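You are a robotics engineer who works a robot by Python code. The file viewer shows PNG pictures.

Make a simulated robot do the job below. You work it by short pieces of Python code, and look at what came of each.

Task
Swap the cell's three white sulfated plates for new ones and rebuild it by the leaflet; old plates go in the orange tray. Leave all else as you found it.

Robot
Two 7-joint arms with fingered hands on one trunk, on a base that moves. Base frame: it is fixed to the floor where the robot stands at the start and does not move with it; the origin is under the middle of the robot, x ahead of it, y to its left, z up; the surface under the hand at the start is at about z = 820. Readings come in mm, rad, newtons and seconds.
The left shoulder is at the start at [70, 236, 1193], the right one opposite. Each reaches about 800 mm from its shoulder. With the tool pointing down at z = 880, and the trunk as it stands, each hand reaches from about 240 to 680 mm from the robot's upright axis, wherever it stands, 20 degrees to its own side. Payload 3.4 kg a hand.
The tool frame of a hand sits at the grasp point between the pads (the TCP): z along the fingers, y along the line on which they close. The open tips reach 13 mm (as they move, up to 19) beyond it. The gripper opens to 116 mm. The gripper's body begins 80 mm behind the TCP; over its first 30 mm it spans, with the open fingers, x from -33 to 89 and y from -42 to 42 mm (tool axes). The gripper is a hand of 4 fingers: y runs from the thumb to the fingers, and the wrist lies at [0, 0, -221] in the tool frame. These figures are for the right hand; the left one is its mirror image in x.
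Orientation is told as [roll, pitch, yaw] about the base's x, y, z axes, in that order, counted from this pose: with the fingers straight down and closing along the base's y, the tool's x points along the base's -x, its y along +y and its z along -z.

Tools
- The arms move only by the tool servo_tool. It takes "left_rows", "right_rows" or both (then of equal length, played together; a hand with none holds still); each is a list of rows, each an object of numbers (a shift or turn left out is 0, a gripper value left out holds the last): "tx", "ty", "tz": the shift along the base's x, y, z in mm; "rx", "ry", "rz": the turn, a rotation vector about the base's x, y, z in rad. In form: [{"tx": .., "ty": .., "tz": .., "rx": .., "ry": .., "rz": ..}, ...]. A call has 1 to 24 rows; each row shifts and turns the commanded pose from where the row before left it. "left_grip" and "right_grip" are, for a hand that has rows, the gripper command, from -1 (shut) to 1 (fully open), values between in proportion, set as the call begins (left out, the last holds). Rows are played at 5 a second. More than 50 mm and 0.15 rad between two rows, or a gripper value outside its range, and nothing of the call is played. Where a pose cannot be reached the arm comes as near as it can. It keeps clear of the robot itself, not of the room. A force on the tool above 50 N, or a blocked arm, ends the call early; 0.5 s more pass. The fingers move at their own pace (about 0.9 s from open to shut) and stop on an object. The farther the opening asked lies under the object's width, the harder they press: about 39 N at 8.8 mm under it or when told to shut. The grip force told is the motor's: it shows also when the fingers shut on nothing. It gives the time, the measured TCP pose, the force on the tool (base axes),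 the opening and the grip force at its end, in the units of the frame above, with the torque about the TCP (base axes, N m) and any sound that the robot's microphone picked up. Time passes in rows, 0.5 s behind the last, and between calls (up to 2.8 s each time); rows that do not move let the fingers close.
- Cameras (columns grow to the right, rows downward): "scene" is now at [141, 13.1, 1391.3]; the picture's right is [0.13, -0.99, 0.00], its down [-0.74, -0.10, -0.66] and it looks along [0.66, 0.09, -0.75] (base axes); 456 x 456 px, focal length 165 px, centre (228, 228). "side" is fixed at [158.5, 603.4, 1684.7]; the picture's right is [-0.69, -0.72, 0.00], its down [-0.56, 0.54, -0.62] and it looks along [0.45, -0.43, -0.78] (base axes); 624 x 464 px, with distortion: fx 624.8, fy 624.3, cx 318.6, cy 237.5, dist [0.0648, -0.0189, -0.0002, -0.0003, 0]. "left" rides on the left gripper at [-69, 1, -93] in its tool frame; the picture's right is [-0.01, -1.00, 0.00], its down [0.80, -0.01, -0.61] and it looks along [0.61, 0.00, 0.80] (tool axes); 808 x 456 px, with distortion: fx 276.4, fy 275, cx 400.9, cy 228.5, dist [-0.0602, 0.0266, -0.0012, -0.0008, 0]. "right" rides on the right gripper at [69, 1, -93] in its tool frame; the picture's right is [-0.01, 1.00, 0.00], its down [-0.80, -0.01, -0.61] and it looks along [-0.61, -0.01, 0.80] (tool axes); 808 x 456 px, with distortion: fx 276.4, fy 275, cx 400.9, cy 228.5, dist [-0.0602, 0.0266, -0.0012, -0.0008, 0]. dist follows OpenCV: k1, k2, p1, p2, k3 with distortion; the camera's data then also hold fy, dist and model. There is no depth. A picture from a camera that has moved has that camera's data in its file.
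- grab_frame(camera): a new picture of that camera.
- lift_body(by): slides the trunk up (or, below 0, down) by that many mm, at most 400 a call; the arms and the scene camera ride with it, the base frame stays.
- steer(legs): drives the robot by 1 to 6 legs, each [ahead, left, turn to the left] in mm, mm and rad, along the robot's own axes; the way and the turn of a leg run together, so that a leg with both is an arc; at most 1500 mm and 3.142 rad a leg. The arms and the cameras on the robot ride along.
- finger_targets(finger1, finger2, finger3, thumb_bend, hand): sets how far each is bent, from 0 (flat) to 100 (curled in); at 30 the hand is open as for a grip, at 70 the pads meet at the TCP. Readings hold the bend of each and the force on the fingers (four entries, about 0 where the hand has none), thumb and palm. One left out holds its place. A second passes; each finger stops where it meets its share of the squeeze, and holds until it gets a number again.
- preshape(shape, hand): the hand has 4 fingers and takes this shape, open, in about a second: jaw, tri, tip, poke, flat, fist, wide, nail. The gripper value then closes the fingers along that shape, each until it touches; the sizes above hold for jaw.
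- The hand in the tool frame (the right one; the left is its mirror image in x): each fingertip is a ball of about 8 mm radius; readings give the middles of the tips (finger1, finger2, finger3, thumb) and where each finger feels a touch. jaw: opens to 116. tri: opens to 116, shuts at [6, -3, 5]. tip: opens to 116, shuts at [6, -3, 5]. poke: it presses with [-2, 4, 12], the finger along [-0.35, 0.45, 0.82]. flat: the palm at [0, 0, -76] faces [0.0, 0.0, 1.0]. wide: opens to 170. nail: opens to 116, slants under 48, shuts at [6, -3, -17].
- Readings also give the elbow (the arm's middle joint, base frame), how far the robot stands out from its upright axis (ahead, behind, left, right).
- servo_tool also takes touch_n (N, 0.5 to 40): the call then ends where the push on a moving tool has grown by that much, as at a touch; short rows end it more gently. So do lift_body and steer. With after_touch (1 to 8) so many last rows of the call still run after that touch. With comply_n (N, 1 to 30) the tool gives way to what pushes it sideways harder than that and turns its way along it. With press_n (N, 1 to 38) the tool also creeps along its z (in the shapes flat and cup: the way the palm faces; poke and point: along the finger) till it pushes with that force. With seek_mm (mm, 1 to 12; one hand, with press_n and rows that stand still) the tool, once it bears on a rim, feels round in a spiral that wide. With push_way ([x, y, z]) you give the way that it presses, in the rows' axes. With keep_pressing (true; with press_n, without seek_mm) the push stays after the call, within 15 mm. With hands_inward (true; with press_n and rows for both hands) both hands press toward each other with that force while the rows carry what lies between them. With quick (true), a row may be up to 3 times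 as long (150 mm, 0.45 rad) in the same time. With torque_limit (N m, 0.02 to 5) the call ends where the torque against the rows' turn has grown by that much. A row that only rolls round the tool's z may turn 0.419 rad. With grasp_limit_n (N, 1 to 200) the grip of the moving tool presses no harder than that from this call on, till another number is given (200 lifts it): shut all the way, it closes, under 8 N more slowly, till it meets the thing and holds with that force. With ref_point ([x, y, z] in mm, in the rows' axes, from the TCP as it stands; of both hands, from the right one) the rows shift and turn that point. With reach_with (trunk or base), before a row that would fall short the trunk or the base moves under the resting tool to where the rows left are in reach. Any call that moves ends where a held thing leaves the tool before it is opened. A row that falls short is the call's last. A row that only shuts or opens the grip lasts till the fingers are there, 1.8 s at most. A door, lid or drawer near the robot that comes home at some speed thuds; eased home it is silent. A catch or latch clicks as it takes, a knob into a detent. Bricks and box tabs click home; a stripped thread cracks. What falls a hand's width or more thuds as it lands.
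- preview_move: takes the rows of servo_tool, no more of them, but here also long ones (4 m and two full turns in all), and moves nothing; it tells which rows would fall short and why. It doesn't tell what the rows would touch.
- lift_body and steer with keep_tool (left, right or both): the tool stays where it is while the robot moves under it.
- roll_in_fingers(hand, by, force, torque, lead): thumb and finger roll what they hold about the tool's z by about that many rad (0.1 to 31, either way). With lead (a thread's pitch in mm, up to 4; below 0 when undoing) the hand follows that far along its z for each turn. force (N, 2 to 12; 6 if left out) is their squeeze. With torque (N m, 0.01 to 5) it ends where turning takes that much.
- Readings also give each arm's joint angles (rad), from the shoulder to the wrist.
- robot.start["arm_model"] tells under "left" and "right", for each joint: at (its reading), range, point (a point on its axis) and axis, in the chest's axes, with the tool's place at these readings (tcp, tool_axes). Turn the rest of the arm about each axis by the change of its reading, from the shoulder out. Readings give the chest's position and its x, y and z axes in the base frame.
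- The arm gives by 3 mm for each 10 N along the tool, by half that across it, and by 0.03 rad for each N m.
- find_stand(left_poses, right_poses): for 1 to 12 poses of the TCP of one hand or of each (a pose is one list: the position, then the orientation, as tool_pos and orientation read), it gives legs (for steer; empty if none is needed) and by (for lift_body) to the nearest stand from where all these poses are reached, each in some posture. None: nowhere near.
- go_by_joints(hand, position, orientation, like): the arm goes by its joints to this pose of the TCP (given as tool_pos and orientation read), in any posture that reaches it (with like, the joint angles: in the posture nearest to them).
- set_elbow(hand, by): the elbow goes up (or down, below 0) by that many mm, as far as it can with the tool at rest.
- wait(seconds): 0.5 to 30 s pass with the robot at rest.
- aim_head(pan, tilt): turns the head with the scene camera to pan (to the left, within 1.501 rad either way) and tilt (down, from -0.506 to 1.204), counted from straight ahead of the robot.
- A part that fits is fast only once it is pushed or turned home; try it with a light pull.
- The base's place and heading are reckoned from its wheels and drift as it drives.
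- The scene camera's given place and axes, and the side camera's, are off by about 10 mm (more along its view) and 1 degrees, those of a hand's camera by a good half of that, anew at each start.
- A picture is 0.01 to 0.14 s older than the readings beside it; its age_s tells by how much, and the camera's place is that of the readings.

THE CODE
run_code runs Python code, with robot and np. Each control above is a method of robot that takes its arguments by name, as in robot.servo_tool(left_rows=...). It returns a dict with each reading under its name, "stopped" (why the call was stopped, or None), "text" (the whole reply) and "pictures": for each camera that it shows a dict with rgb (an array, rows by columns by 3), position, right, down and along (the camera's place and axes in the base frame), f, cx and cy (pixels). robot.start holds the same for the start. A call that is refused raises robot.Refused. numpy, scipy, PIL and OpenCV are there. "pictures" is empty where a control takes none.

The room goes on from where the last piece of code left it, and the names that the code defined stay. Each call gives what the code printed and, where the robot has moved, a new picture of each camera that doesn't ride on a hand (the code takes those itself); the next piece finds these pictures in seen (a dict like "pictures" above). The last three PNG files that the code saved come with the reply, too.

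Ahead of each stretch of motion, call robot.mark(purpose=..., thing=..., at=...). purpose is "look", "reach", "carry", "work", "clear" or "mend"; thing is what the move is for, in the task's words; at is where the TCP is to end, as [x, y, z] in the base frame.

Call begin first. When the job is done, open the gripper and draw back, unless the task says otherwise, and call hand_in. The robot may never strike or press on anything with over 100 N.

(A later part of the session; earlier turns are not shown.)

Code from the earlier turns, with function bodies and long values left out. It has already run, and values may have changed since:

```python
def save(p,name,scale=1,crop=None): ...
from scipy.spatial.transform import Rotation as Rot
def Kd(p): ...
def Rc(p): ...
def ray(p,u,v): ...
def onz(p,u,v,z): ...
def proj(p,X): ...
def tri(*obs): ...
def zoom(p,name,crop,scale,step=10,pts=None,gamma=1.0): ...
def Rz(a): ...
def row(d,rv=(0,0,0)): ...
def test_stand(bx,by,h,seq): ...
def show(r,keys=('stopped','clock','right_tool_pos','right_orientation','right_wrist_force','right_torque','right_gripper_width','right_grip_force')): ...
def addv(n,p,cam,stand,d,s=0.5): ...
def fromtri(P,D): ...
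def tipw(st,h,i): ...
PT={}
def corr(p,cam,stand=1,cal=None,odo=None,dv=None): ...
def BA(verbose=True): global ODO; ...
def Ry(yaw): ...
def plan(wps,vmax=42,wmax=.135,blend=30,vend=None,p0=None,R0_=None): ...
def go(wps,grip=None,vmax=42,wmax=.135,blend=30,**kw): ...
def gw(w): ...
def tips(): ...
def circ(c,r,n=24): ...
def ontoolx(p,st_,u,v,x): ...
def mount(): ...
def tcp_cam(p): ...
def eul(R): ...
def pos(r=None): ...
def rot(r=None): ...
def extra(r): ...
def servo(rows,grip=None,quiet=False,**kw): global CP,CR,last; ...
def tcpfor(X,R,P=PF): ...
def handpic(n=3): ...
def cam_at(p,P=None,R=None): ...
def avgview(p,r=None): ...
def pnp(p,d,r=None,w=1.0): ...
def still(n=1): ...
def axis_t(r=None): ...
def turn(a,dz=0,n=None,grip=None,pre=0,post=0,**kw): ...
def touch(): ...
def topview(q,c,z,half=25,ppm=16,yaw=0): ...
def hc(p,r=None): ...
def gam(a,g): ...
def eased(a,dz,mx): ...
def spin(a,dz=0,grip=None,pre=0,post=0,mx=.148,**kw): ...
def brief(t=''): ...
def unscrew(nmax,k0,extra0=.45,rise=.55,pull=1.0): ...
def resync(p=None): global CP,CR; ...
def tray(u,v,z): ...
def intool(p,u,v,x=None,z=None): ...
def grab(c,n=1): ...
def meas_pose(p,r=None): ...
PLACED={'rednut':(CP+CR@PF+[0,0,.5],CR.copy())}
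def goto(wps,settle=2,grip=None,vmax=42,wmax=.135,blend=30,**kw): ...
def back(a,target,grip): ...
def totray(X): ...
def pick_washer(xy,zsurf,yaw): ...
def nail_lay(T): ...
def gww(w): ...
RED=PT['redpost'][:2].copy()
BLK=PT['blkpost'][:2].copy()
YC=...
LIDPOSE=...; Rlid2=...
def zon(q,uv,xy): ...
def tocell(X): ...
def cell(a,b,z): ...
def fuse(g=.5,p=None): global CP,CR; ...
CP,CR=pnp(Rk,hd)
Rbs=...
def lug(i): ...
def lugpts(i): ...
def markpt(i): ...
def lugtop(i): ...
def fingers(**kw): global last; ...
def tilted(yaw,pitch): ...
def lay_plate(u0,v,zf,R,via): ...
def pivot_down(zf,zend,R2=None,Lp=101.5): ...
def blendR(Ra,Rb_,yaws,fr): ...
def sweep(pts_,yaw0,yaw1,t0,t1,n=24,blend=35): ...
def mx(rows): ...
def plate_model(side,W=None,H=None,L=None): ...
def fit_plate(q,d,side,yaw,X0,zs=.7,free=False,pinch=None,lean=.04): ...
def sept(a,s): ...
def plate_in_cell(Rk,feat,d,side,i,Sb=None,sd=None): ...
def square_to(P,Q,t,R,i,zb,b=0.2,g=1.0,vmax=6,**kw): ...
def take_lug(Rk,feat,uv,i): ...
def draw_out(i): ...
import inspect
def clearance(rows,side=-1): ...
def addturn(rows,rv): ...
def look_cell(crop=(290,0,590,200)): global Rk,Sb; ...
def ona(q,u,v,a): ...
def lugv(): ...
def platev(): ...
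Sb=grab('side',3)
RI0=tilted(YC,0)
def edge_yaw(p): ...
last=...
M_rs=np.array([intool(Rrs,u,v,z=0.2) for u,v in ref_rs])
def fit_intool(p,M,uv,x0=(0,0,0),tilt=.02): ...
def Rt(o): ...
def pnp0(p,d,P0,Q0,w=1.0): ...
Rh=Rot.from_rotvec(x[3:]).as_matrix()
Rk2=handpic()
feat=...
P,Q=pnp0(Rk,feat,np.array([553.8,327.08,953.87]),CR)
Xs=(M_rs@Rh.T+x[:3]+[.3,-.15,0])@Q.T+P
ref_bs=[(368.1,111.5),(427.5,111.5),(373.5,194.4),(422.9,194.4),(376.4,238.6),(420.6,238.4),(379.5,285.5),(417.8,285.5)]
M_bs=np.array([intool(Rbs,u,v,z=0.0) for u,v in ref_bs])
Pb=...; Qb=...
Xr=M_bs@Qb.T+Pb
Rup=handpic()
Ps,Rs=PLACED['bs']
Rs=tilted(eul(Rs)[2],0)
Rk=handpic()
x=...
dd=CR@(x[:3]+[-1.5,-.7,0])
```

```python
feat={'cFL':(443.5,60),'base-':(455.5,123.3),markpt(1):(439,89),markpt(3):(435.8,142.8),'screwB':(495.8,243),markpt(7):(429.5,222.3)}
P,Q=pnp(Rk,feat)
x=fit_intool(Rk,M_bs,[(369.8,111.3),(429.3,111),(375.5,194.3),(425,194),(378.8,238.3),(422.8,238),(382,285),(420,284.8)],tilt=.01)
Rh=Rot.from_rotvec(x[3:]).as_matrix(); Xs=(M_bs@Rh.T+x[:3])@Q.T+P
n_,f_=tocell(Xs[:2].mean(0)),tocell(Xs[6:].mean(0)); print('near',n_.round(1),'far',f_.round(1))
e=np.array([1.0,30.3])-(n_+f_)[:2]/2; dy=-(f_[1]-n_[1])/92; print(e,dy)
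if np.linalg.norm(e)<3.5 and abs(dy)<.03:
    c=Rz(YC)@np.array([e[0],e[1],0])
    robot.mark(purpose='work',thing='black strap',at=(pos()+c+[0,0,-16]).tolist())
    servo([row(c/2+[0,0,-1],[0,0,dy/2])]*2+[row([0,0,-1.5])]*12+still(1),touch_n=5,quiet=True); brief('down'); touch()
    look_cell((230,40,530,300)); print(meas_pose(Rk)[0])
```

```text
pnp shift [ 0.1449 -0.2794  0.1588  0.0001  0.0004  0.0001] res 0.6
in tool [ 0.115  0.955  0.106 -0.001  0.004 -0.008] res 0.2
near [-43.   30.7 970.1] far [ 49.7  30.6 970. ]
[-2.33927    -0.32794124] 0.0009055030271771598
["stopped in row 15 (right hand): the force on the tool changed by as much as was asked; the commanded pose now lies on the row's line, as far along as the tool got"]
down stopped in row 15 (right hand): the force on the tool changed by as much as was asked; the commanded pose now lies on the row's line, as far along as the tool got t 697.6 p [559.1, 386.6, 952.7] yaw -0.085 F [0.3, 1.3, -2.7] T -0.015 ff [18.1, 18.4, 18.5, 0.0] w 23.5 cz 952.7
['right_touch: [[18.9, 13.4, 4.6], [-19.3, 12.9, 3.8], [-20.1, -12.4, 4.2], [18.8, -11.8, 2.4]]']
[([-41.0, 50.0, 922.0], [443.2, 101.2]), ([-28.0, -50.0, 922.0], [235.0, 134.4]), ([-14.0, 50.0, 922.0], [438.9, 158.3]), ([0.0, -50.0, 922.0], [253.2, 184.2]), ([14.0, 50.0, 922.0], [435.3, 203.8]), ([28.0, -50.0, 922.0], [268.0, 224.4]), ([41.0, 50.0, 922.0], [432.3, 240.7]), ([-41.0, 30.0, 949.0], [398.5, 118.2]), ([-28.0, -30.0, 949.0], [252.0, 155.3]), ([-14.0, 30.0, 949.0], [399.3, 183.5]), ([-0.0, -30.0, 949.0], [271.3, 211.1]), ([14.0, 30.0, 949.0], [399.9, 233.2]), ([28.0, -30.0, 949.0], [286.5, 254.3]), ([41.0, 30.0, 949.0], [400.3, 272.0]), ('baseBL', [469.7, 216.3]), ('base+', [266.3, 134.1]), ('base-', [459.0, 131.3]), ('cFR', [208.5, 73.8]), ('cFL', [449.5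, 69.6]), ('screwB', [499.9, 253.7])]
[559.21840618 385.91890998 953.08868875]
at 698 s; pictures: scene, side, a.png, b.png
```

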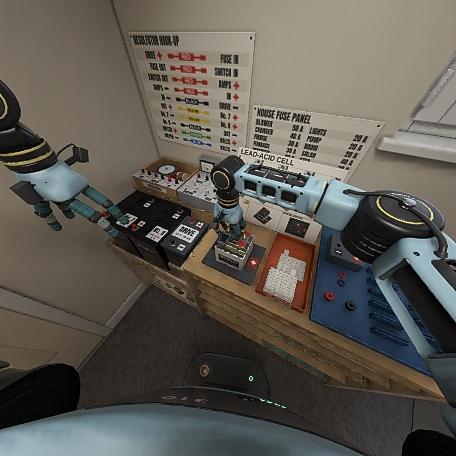

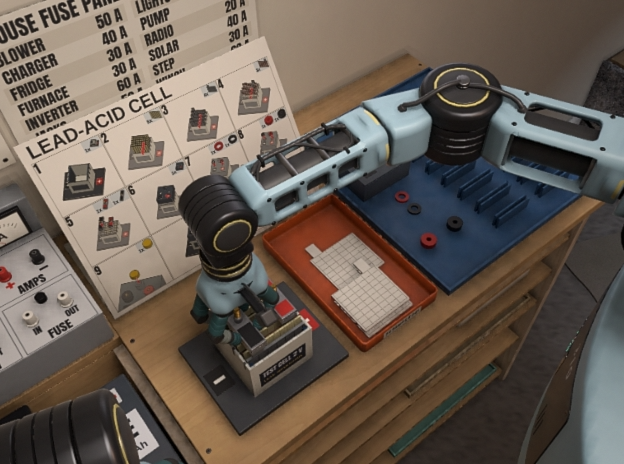

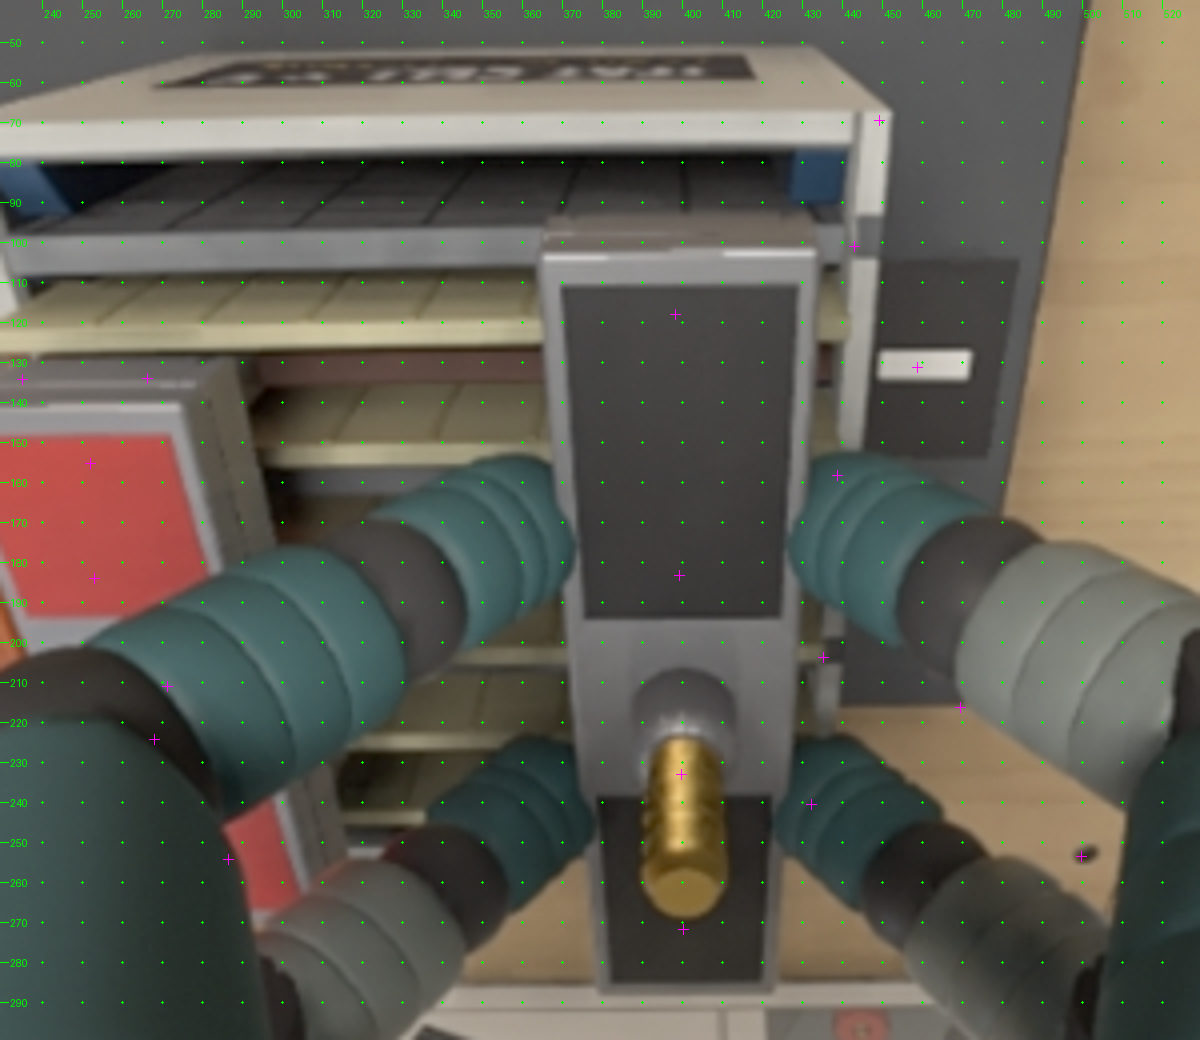

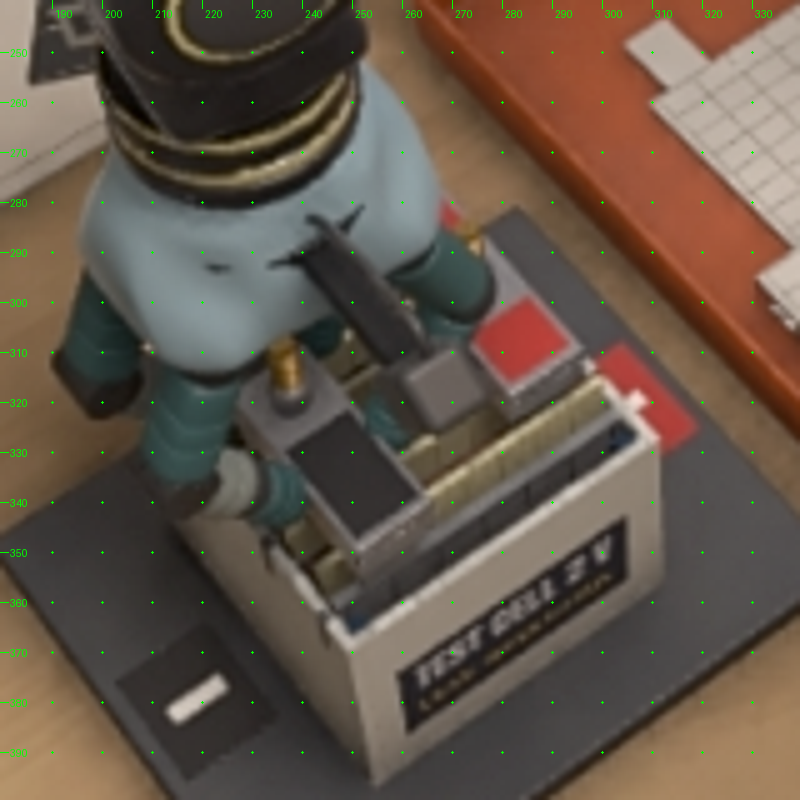

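```python
P,Q=pnp(Rk,{'cFL':(452.5,67),'base-':(460.8,130.8),markpt(1):(446.8,98.3),'screwB':(500.8,253.3)})
Xs=(M_bs@Rh.T+x[:3])@Q.T+P; print('near',tocell(Xs[:2].mean(0)).round(1),'far',tocell(Xs[6:].mean(0)).round(1))
robot.mark(purpose='clear',thing='black strap',at=(pos()+[0,-25,62]).tolist())
servo(still(3)+plan([(pos()+[0,0,50],None),(pos()+[0,-28,66],None)],vmax=16,blend=8),grip=gww(31),quiet=True); brief('up')
look_cell((270,20,540,250)); print(tocell(np.r_[RED[:2],982]),tocell(np.r_[BLK[:2],982]))
zoom(Rlid2,'c.png',(150,0,650,456),2,step=20,gamma=.6)
```

```text
pnp shift [ 0.9468 -1.336  -0.0602 -0.      0.0007  0.0008] res 0.6
near [-43.9  29.2 952.9] far [ 48.8  29.1 952.9]
up None t 700.5 p [559.1, 356.1, 1019.2] yaw -0.085 F [-0.4, 0.4, -0.4] T -0.017 ff [0.0, 0.1, 0.1, 0.0] w 30.1 cz 1018.7
[([-41.0, 50.0, 922.0], [476.6, 73.5]), ([-28.0, -50.0, 922.0], [323.8, 97.4]), ([-14.0, 50.0, 922.0], [470.7, 117.2]), ([0.0, -50.0, 922.0], [330.2, 137.7]), ([14.0, 50.0, 922.0], [465.7, 154.5]), ([28.0, -50.0, 922.0], [335.7, 172.1]), ([41.0, 50.0, 922.0], [461.2, 186.5]), ([-41.0, 30.0, 949.0], [451.7, 80.7]), ([-28.0, -30.0, 949.0], [347.9, 107.0]), ([-14.0, 30.0, 949.0], [447.4, 129.5]), ([-0.0, -30.0, 949.0], [352.9, 151.4]), ([14.0, 30.0, 949.0], [443.7, 170.1]), ([28.0, -30.0, 949.0], [357.2, 188.6]), ([41.0, 30.0, 949.0], [440.5, 204.3]), ('baseBL', [483.8, 182.2]), ('base+', [320.5, 109.1]), ('base-', [477.4, 107.4]), ('cFR', [313.6, 51.9]), ('cFL', [482.4, 50.3]), ('screwB', [507.9, 219.0])]
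[  1.33407864 -30.11474147 982.        ] [  0.73450851  29.31491585 982.        ]
at 700 s; pictures: scene, side, a.png, b.png, c.png
```

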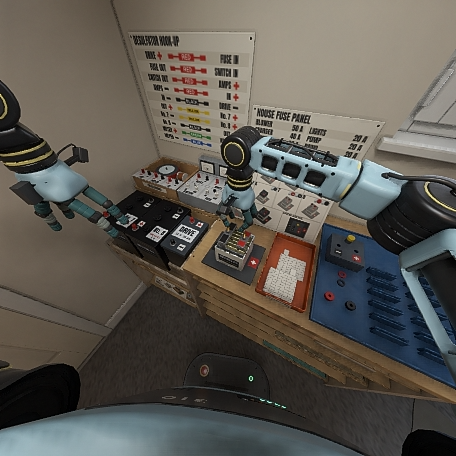

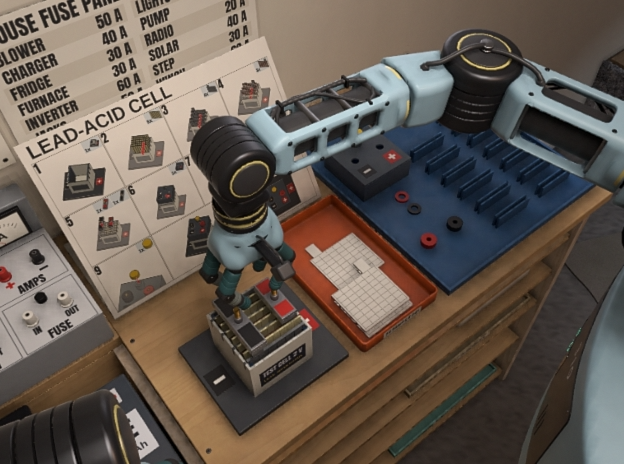

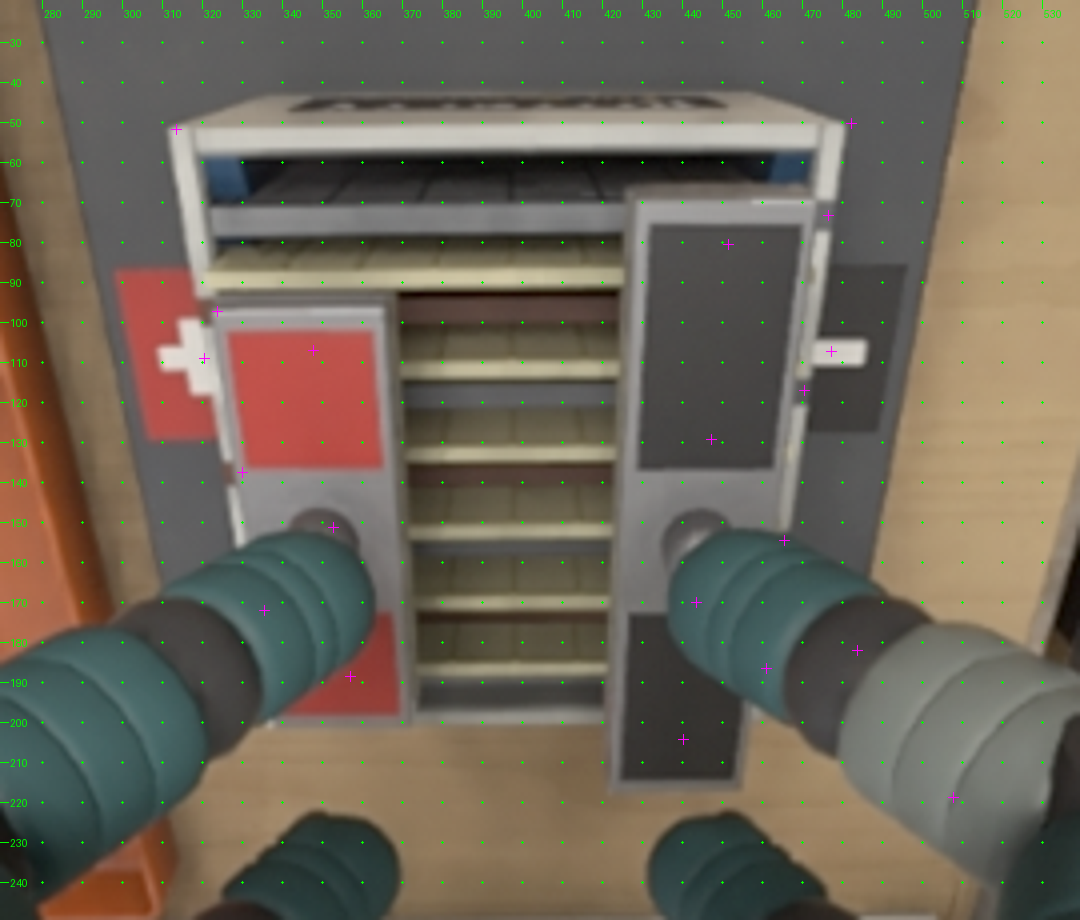

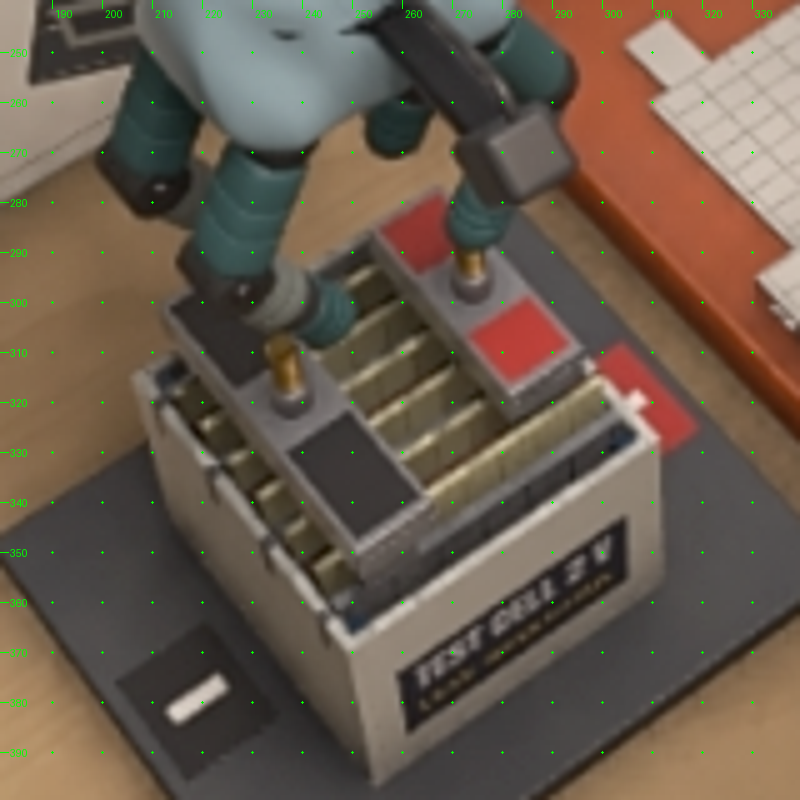

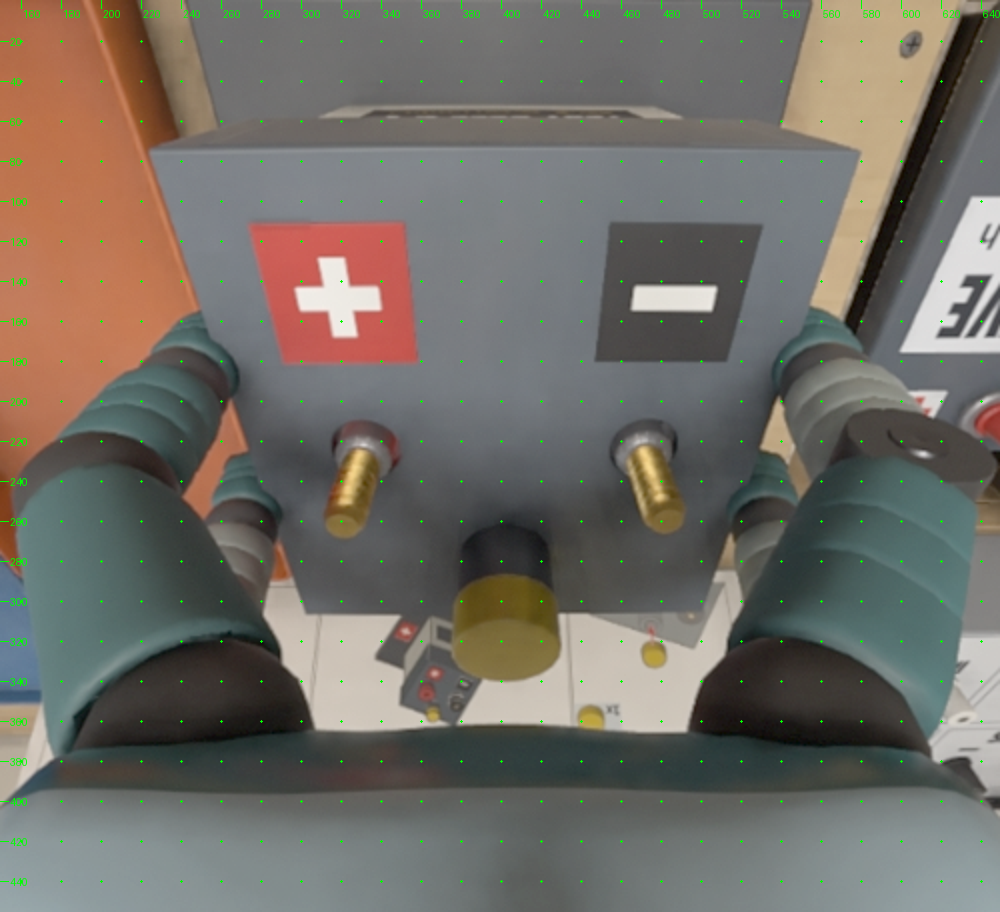

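```python
P,Q=pnp(Rk,{'cFR':(311.5,51.3),'cFL':(480.5,50.5),markpt(1):(475.8,73.3),markpt(3):(469.8,117.5),markpt(4):(327,137.8),markpt(2):(321.3,97.3)}); q=cam_at(Rk,P,Q)
print('red',[tocell(onz(q,*uv,954)).round(1)[:2].tolist() for uv in [(326.5,102),(363,102),(329.3,136.5),(365.3,136.3),(367.3,173.3),(369.3,198)]])
print('blk',[tocell(onz(q,*uv,954)).round(1)[:2].tolist() for uv in [(432,75.8),(470.3,75.8),(428.8,136.8),(463,136.8),(426.8,172.8),(424.5,214.5),(453,214.3)]])
f2=lambda L,o,s:[(o[0]+a/s-.5,o[1]+b/s-.5) for a,b in L]
ref_lid=f2([(251,223),(405,223),(283,363),(418,362),(610,223),(762,224),(595,361),(727,361),(150,152),(860,151),(306,613),(703,612)],(150,0),2)
M_lid=np.array([intool(Rlid2,u,v,z=-7.1) for u,v in ref_lid]); print(M_lid.round(1))
Pl,Ql=tcp_cam(Rlid2); print(Pl,eul(Ql),LIDPOSE[0]); print([tocell(LIDPOSE[0]+LIDPOSE[1]@m_).round(1).tolist() for m_ in M_lid[8:]])
print('holes',[intool(Rlid2,*uv,z=-7.1).round(1) for uv in f2([(366,447),(645,446)],(150,0),2)])
fuse(.5,Rk)
Ps,Rs=PLACED['lid']; Rs=tilted(eul(Rs)[2],0)
rows=plan([(np.array([600,200,1010.]),None),(Ps+[-10,20,95],Rs),(Ps+[0,0,62],Rs),(Ps+[0,0,30],Rs)],vmax=[40,40,25,12],blend=30); print(robot.preview_move(right_rows=rows)['text'])
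```

```text
pnp shift [ 0.3535  1.1745 -1.1266  0.0004 -0.0001  0.0012] res 1.1
red [[-31.7, -39.5], [-31.4, -18.9], [-11.8, -41.0], [-11.7, -19.1], [13.0, -19.8], [32.0, -19.9]]
blk [[-44.5, 19.3], [-44.6, 39.9], [-11.1, 19.3], [-11.1, 40.1], [13.0, 19.2], [46.4, 19.3], [46.4, 40.1]]
[[ 46.3 -41.1  -7.1]
 [ 45.8 -15.5  -7.1]
 [ 20.2 -42.   -7.1]
 [ 20.1 -15.8  -7.1]
 [ 45.6  18.4  -7.1]
 [ 45.6  44.   -7.1]
 [ 20.1  18.3  -7.1]
 [ 20.   44.   -7.1]
 [ 57.1 -54.1  -7.1]
 [ 56.7  56.6  -7.1]
 [-58.  -55.2  -7.1]
 [-58.7  56.4  -7.1]]
[557.7941426  355.22238257 952.84313562] [ 0.00725092  0.00028617 -0.07569013] [557.5470713  355.36119129 953.62156781]
[[-56.9, -55.0, 960.3], [-57.3, 55.7, 961.1], [58.2, -55.2, 960.3], [58.0, 56.4, 961.2]]
holes [array([ -0.2, -29. ,  -7.1]), array([-0.4, 31. , -7.1])]
every row is in reach
right fingertips at the last pose, as now bent (base frame): [[705.0, -12.0, 893.0], [742.0, -15.0, 893.0], [739.0, -61.0, 892.0], [701.0, -58.0, 892.0]]
at 700 s; pictures: scene, side
```

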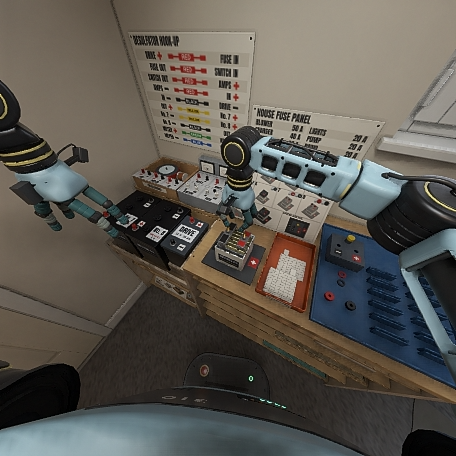

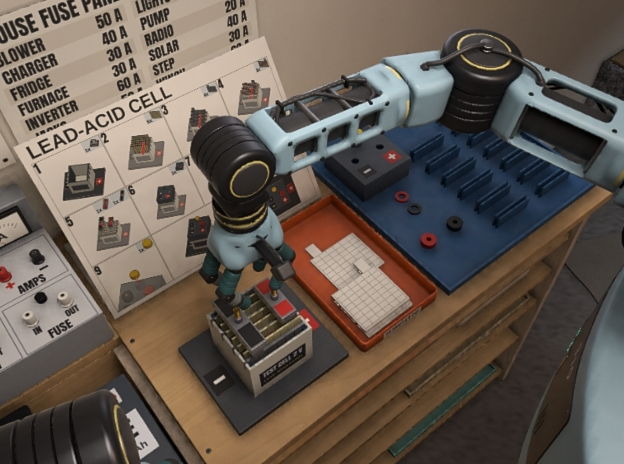

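```python
qs=corr(Sb,'side',None); print('leaflet foot right',onz(qs,320,198,821).round(0),'foot left',onz(qs,120,317,821).round(0))
sc=seen['scene']; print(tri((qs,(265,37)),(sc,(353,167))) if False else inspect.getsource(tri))
o1,r1=ray(qs,265,37); o2,r2=ray(sc,353,167); s=np.linalg.lstsq(np.c_[r1,-r2],o2-o1,rcond=None)[0]; print('top right',(o1+s[0]*r1).round(0),(o2+s[1]*r2).round(0))
```

```text
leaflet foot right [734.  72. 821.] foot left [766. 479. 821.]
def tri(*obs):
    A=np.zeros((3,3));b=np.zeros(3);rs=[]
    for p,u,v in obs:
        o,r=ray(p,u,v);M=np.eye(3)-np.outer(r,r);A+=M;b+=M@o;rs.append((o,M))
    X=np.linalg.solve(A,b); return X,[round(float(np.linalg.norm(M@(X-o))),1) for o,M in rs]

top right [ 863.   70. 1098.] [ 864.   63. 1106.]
at 700 s; pictures: none, as the robot has not moved
```

```python
robot.mark(purpose='reach',thing='lid',at=Ps.tolist())
goto([(np.array([590,170,1012.]),None),(Ps+[-25,15,105],Rs),(Ps+[0,0,62],Rs),(Ps+[0,0,30],Rs)],grip=gww(130),vmax=[40,40,25,12],blend=30,settle=1,quiet=True); brief('over')
Rk=handpic(); uv=proj(cam_at(Rk,np.zeros(3),np.eye(3)),M_lid+[0,0,30]); zoom(Rk,'a.png',(220,20,580,300),3.3,step=10,gamma=.6,pts=uv); print(uv.round(1))
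```

```text
over None t 705.0 p [721.6, -34.2, 898.2] yaw -0.074 F [-0.1, -0.2, 0.8] T -0.016 ff [0.0, 0.0, 0.0, 0.1] w 130.1 cz 896.5
[[301.1  92.4]
 [362.1  92.5]
 [311.  151.5]
 [366.2 151.1]
 [443.   92.5]
 [503.4  92.9]
 [438.3 150.7]
 [492.3 150.8]
 [263.1  63.8]
 [540.1  63.4]
 [315.2 267.9]
 [487.9 267.6]]
at 705 s; pictures: scene, side, a.png
```

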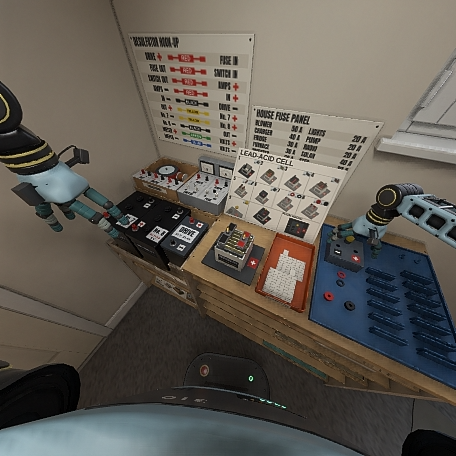

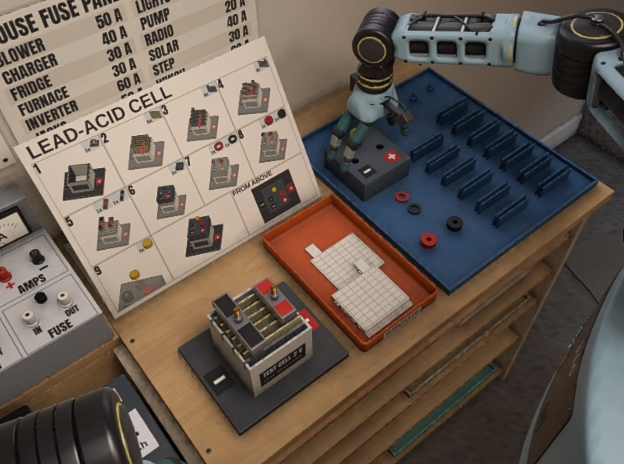

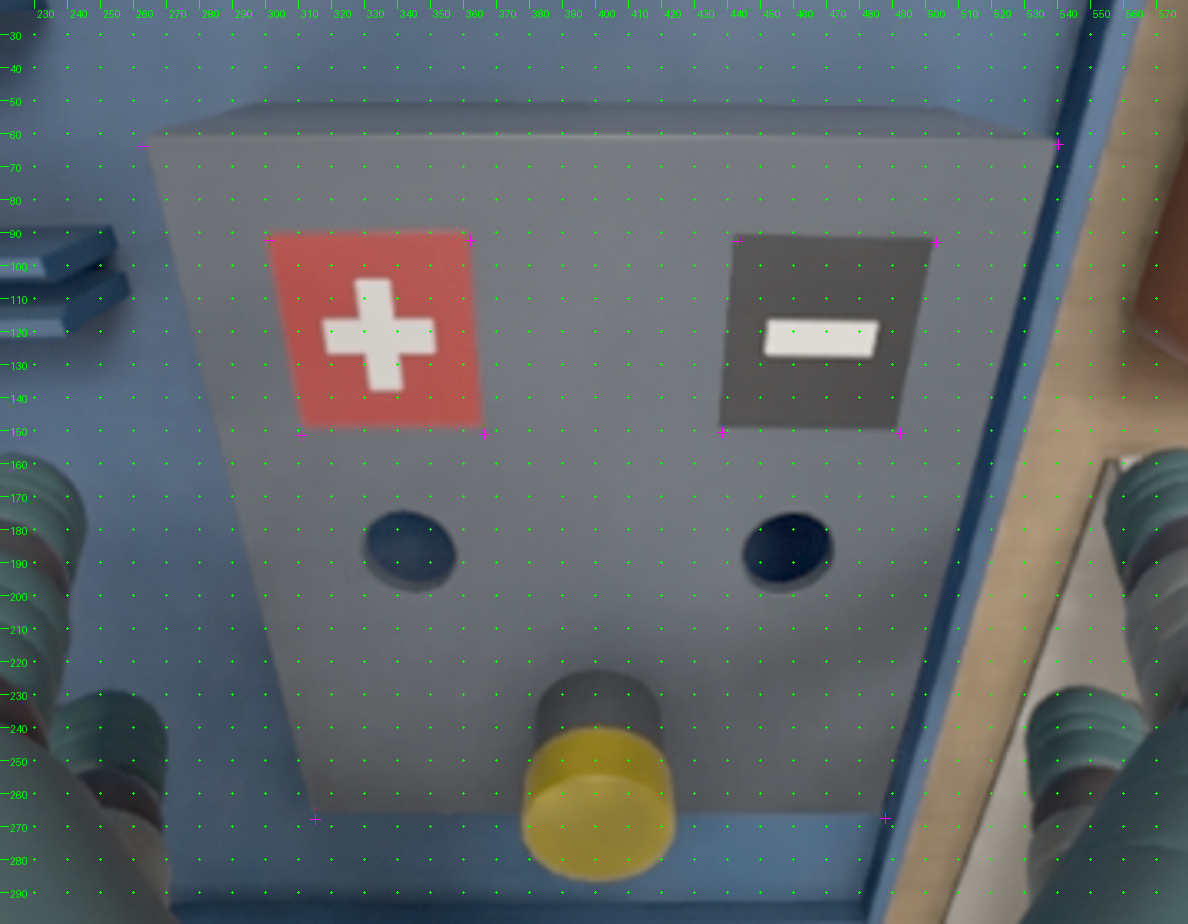

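```python
x=fit_intool(Rk,M_lid,f2([(266,233),(469,231),(303,427),(484,427),(734,235),(934,238),(718,427),(897,429),(144,137),(1057,139),(314,812),(882,812)],(220,20),3.3),(0,0,30),tilt=.006)
dd=CR@(x[:3]+[0,.6,0]); print(dd)
if abs(dd[2]+31)<3 and np.linalg.norm(dd[:2])<5:
    go([(pos()+dd,None)],vmax=10,touch_n=5,quiet=True); brief('down')
    if not last['stopped']:
        servo(still(5),grip=gww(90),grasp_limit_n=28,quiet=True); brief('grip'); touch()
        Rg=handpic(); zoom(Rg,'c.png',(150,0,650,456),2,step=20,gamma=.6,pts=ref_lid)
Pt=np.array(LIDPOSE[0]); Rl=tilted(YC,0)
lid_wps=[(pos()+[0,0,70],None),(np.array([640,20,1010.]),Rl),(np.array([575,190,1048.]),Rl),(Pt+[0,-15,96],Rl),(Pt+[0,0,76],Rl)]
rows=plan(lid_wps,vmax=[18,34,36,30,8],blend=30); print(len(rows),robot.preview_move(right_rows=rows[:24])['text'])
```

```text
in tool [ 0.701 -0.356 31.013 -0.003  0.004  0.003] res 0.8
[ -0.68127278   0.29483151 -31.01333842]
down None t 706.9 p [720.3, -37.2, 865.8] yaw -0.072 F [0.1, 0.2, 0.7] T -0.014 ff [0.0, 0.0, 0.0, 0.1] w 130.1 cz 865.5
grip None t 708.7 p [719.9, -36.1, 867.0] yaw -0.075 F [-1.0, -0.2, 3.6] T -0.025 ff [31.0, 30.5, 28.3, 0.0] w 106.5 cz 865.5
['right_touch: [[19.0, 56.8, -4.7], [-19.5, 57.4, -3.3], [-19.0, -54.8, -4.3], [18.7, -54.8, -4.4]]']
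22 every row is in reach
right fingertips at the last pose, as now bent (base frame): [[544.0, 420.0, 1026.0], [582.0, 417.0, 1026.0], [571.0, 294.0, 1025.0], [534.0, 298.0, 1025.0]]
at 709 s; pictures: scene, side, c.png
```

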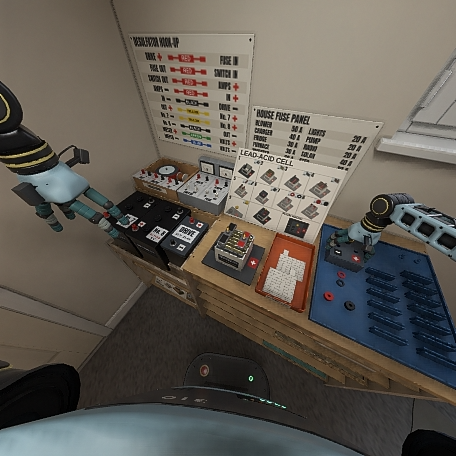

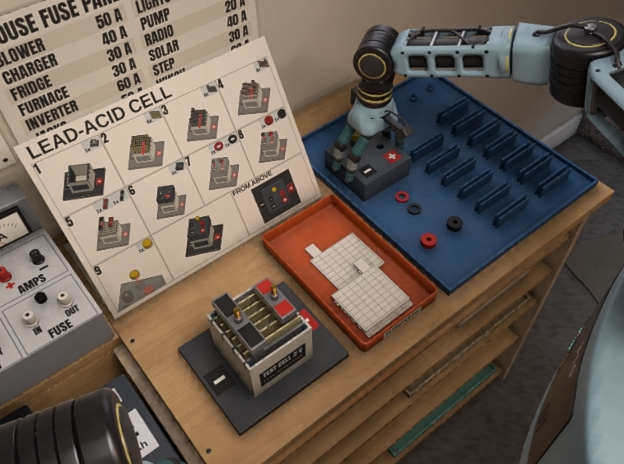

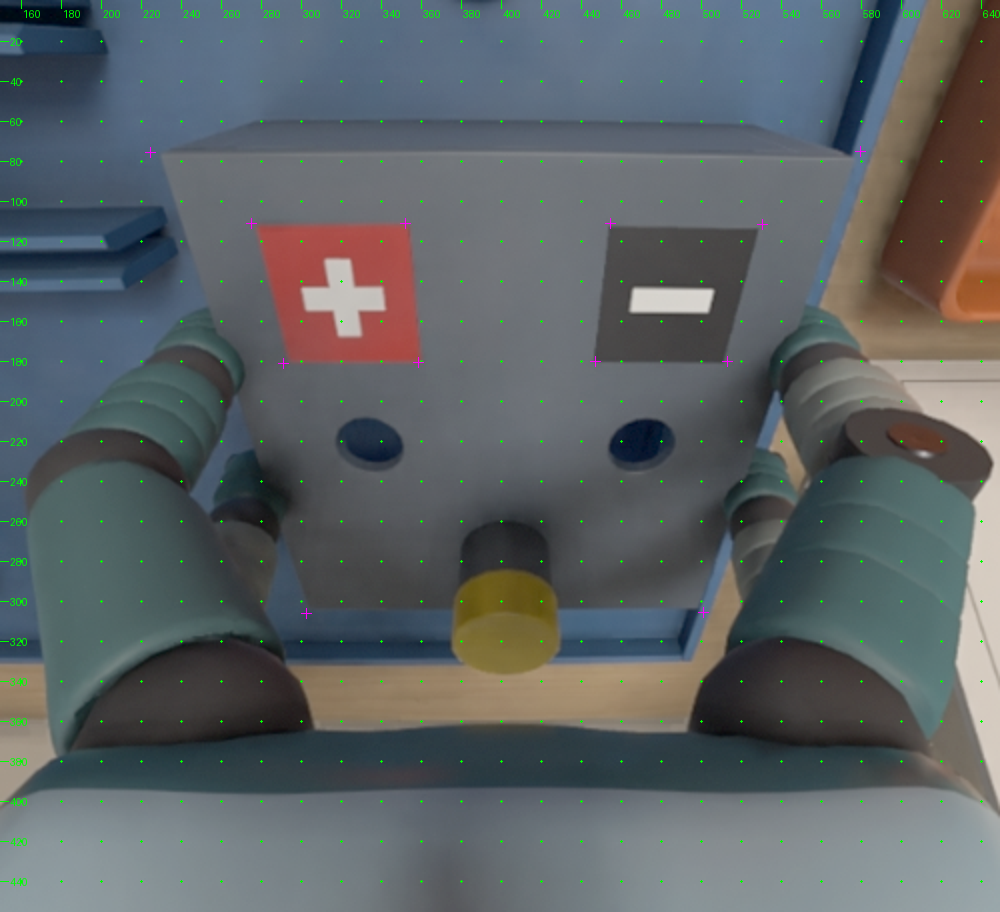

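```python
robot.mark(purpose='carry',thing='lid',at=Pt.tolist())
servo([row([0,0,2]),row([0,0,4]),row([0,0,7]),row([0,0,10])],quiet=True); brief('lift'); touch()
tz=[float(s.split(',')[2].strip(' ]')) for s in [l for l in last['text'].split('\n') if 'right_touch' in l][0].split('[[')[1].split('], [')]; print(tz)
if last['right_wrist_force'][2]<-.3 and min(last['right_finger forces'][:3])>20:
    lid_wps=[(pos()+[0,0,47],None),(np.array([640,20,1010.]),Rl),(np.array([575,190,1048.]),Rl),(Pt+[0,-15,96],Rl),(Pt+[0,0,80],Rl),(Pt+[0,0,46],Rl)]
    goto(lid_wps,vmax=[20,36,38,30,12,9],blend=25,settle=1,quiet=True); brief('over'); touch()
    Rk=handpic(); Sb=grab('side',3)
    zoom(Rk,'a.png',(150,0,650,330),2.6,step=10,gamma=.6); zoom(Sb,'b.png',(170,220,350,420),5,step=10,gamma=.7)
print([k for k in PT])
```

```text
lift None t 710.0 p [720.7, -36.4, 888.5] yaw -0.076 F [-0.3, -0.8, -1.5] T 0.016 ff [30.7, 30.0, 28.1, 0.0] w 106.5 cz 888.5
['right_touch: [[19.1, 57.2, -2.6], [-18.5, 56.6, -2.7], [-18.5, -55.0, -3.0], [19.1, -55.4, -2.6]]']
[-2.6, -2.7, -3.0, -2.6]
over None t 715.7 p [557.0, 356.6, 997.7] yaw -0.082 F [0.0, 0.0, -1.3] T -0.01 ff [29.7, 28.9, 27.2, 0.0] w 106.2 cz 999.6
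['right_touch: [[18.6, 57.8, -2.5], [-19.0, 57.2, -2.0], [-18.9, -55.2, -3.1], [19.2, -53.8, -3.4]]']
['base+', 'baseBR', 'baseFL', 'baseFR', 'blkpost', 'caseFRb', 'f1_0', 'f1_1', 'f2_0', 'f2_1', 'greylugL', 'greylugR', 'lid+', 'lid-', 'lidBL', 'lidBR', 'lidFL', 'lidFR', 'peg1', 'redpost', 'screwB', 'screwF', 'tableFR', 'th_0', 'th_1', 'trayBL', 'trayBR', 'trayFL', 'trayFR', 'yellow', 'f1_2', 'f2_2', 'f3_2', 'th_2', 'f1_3', 'f2_3', 'f3_3', 'th_3', 'base-', 'cBL', 'cBR', 'bsBL', 'bsBR', 'bsFL', 'bsFR', 'cFL', 'cFR', 'rsBL', 'rsBR', 'rsFL', 'rsFR', 'baseBL']
at 716 s; pictures: scene, side, a.png, b.png
```

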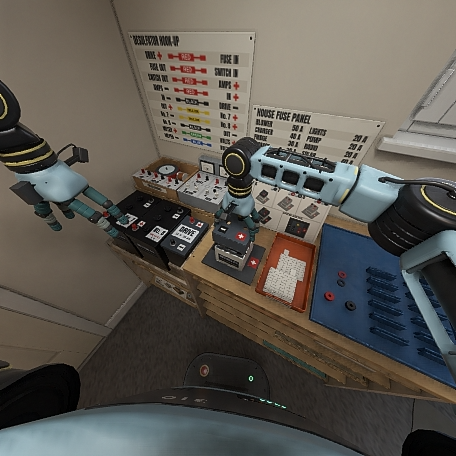

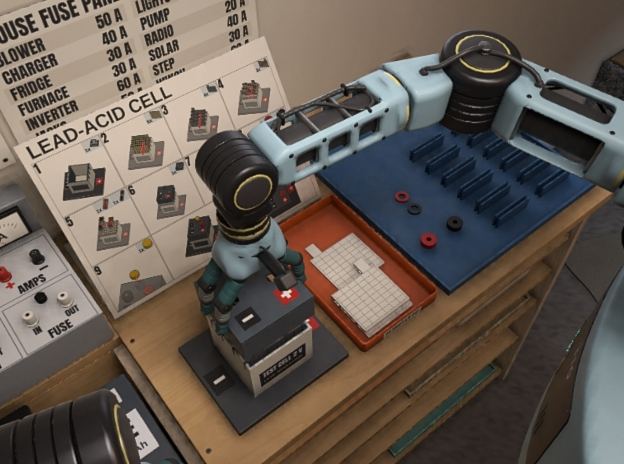

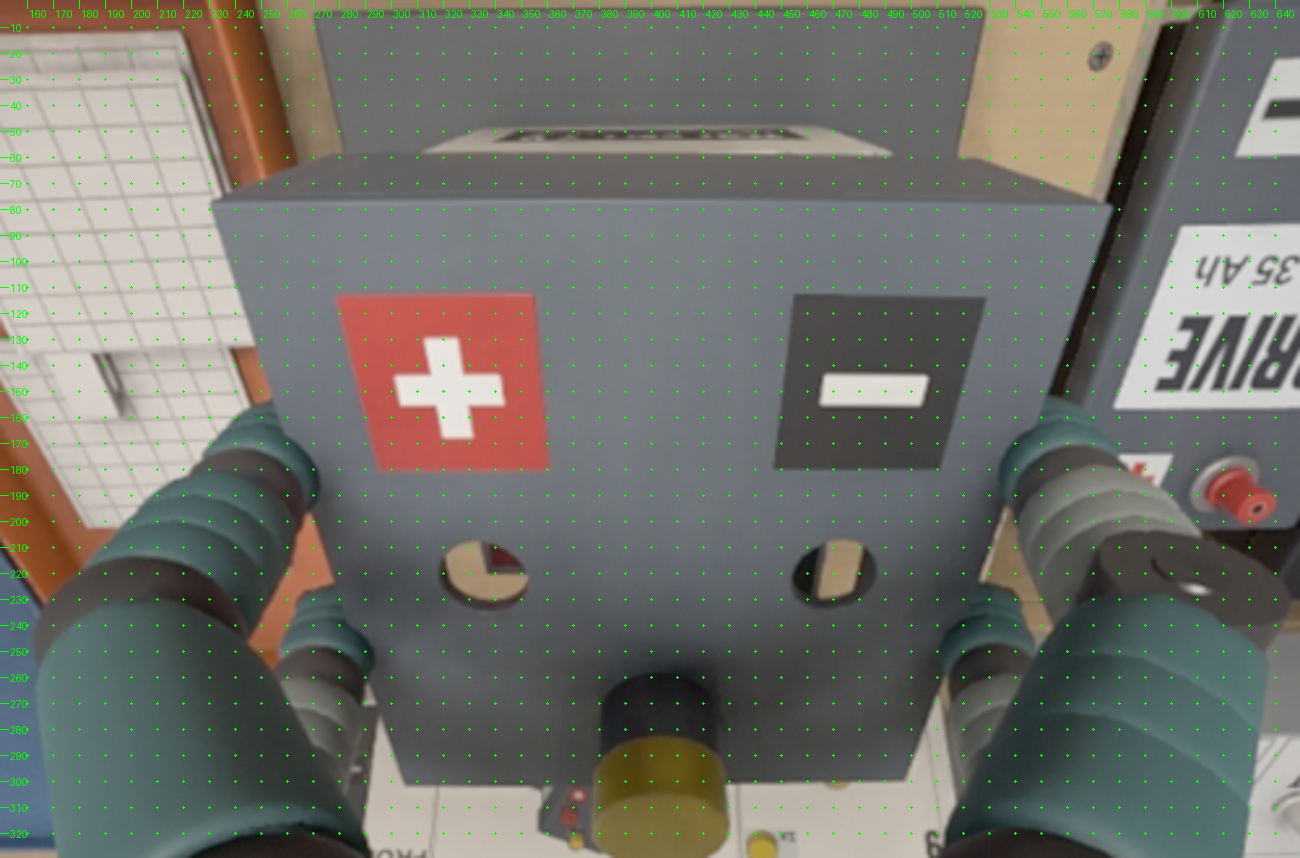

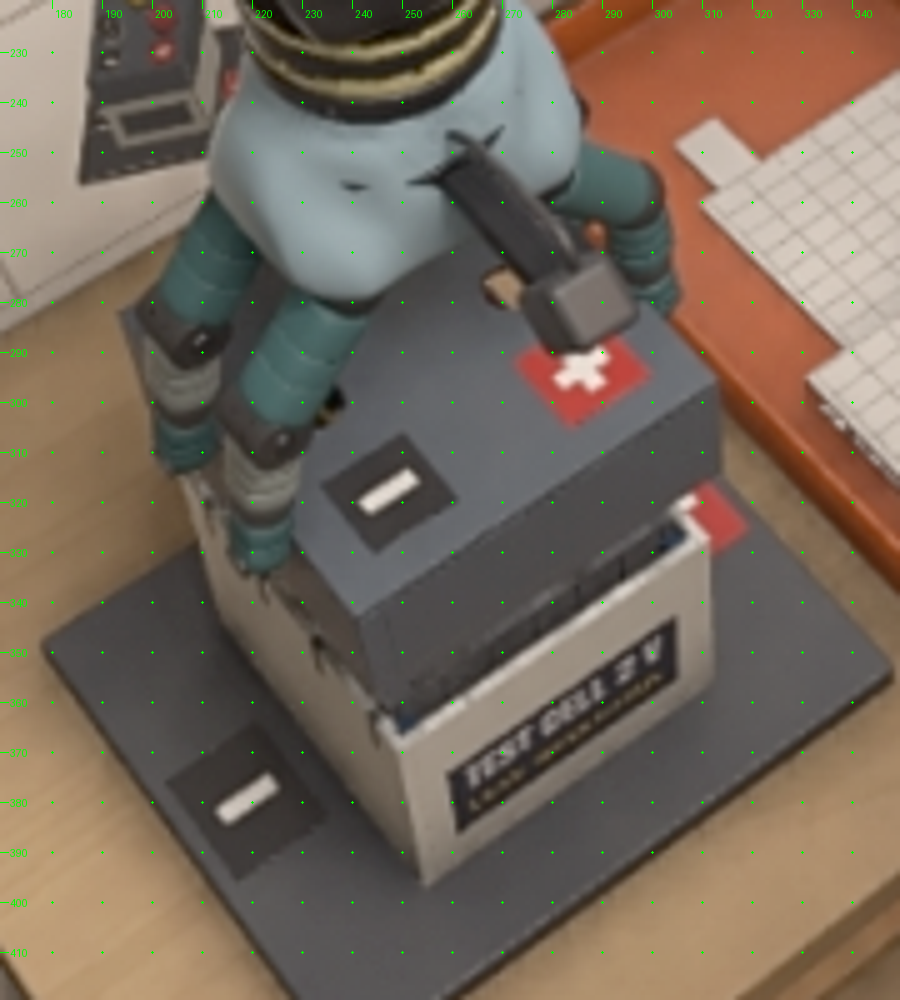

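```python
P,Q=pnp(Rk,{'cFR':(312.6,57.6),'cFL':(492.6,58.3),'screwF':(572.6,21.4),'caseFRb':(332.6,48),tuple(cell(32,-40.7,954)):(338,219.5)})
x=fit_intool(Rk,M_lid,f2([(336,296),(535,294),(378,471),(550,470),(794,294),(987,298),(774,468),(941,468),(212,202),(1113,206),(405,784),(906,779)],(150,0),2.6),(0,0,3),tilt=.03)
Rh=Rot.from_rotvec(x[3:]).as_matrix(); ML=M_lid@Rh.T+x[:3]; Xs=ML@Q.T+P
print('lid corners',[tocell(p_).round(1).tolist() for p_ in Xs[8:]],'centre',tocell(Xs[8:].mean(0)).round(1))
Pl,Ql=pnp0(Rlid2,{'screwF':(605,21.5),'caseFRb':(322.5,53)},LIDPOSE[0],LIDPOSE[1]); Xl=M_lid@Ql.T+Pl
print('seat corners',[tocell(p_).round(1).tolist() for p_ in Xl[8:]],'centre',tocell(Xl[8:].mean(0)).round(1))
qs=corr(Sb,'side',None); print('side',(proj(qs,Xs[8:11+1])).round(1),'seen FR (312.7,295.7) FL (241,342) BL (193.3,282)')
print('posts in Rlid2',[tocell(onz(cam_at(Rlid2,Pl,Ql),*uv,982.4)).round(1) for uv in f2([(344,522),(667,518)],(150,0),2)])
print(tocell(PT['cFR']),tocell(PT['cFL']),tocell(PT['cBR']),tocell(PT['cBL']))
```

```text
pnp shift [-0.1515 -1.2388 -0.0528  0.0038 -0.001   0.0015] res 4.5
in tool [-0.894  0.467  3.144  0.008  0.028  0.005] res 1.1
lid corners [[-56.5, -54.8, 1003.6], [-55.8, 55.9, 1003.2], [58.6, -56.1, 1000.3], [59.4, 55.5, 999.8]] centre [   1.4    0.1 1001.7]
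pnp shift [-0.1535 -0.4623 -0.5356 -0.0005 -0.0001 -0.0007] res 0.3
seat corners [[-57.1, -55.4, 959.8], [-57.4, 55.2, 960.6], [58.1, -55.7, 959.8], [57.9, 55.9, 960.6]] centre [  0.4   0.  960.2]
side [[313.  295. ]
 [241.5 342.1]
 [263.  241.3]
 [193.2 282.5]] seen FR (312.7,295.7) FL (241,342) BL (193.3,282)
posts in Rlid2 [array([  0.8, -29.9, 982.4]), array([  0.3,  29.5, 982.4])]
[-54.09583342 -52.12537517 922.19586907] [-54.24711164  51.86109611 922.19854264] [ 54.48334523 -52.15850931 922.20126455] [ 53.85959983  52.42278838 922.20938244]
at 716 s; pictures: none, as the robot has not moved
```

```python
ft={'cFR':(312.6,57.6),'cFL':(492.6,58.3),'screwF':(572.6,21.4),'caseFRb':(332.6,48),tuple(cell(32,-40.7,954)):(338,219.5)}
P0,Q0=meas_pose(Rk); q=cam_at(Rk,P0,Q0)
for k,uv in ft.items(): print(k,(proj(q,PT[k] if isinstance(k,str) else np.array(k))[0]).round(1),uv)
zoom(Rk,'a.png',(295,35,355,75),14,step=10,gamma=.7); zoom(Rk,'b.png',(450,35,510,75),14,step=10,gamma=.7); zoom(Rk,'c.png',(310,200,490,240),7,step=10,gamma=.6)
```

```text
cFR [306.4  59.2] (312.6, 57.6)
cFL [491.9  58.1] (492.6, 58.3)
screwF [572.5  21.6] (572.6, 21.4)
caseFRb [335.   48.8] (332.6, 48)
(np.float64(586.2435561946321), np.float64(312.5131208134153), np.float64(954.0)) [337.5 216.9] (338, 219.5)
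at 716 s; pictures: a.png, b.png, c.png
```

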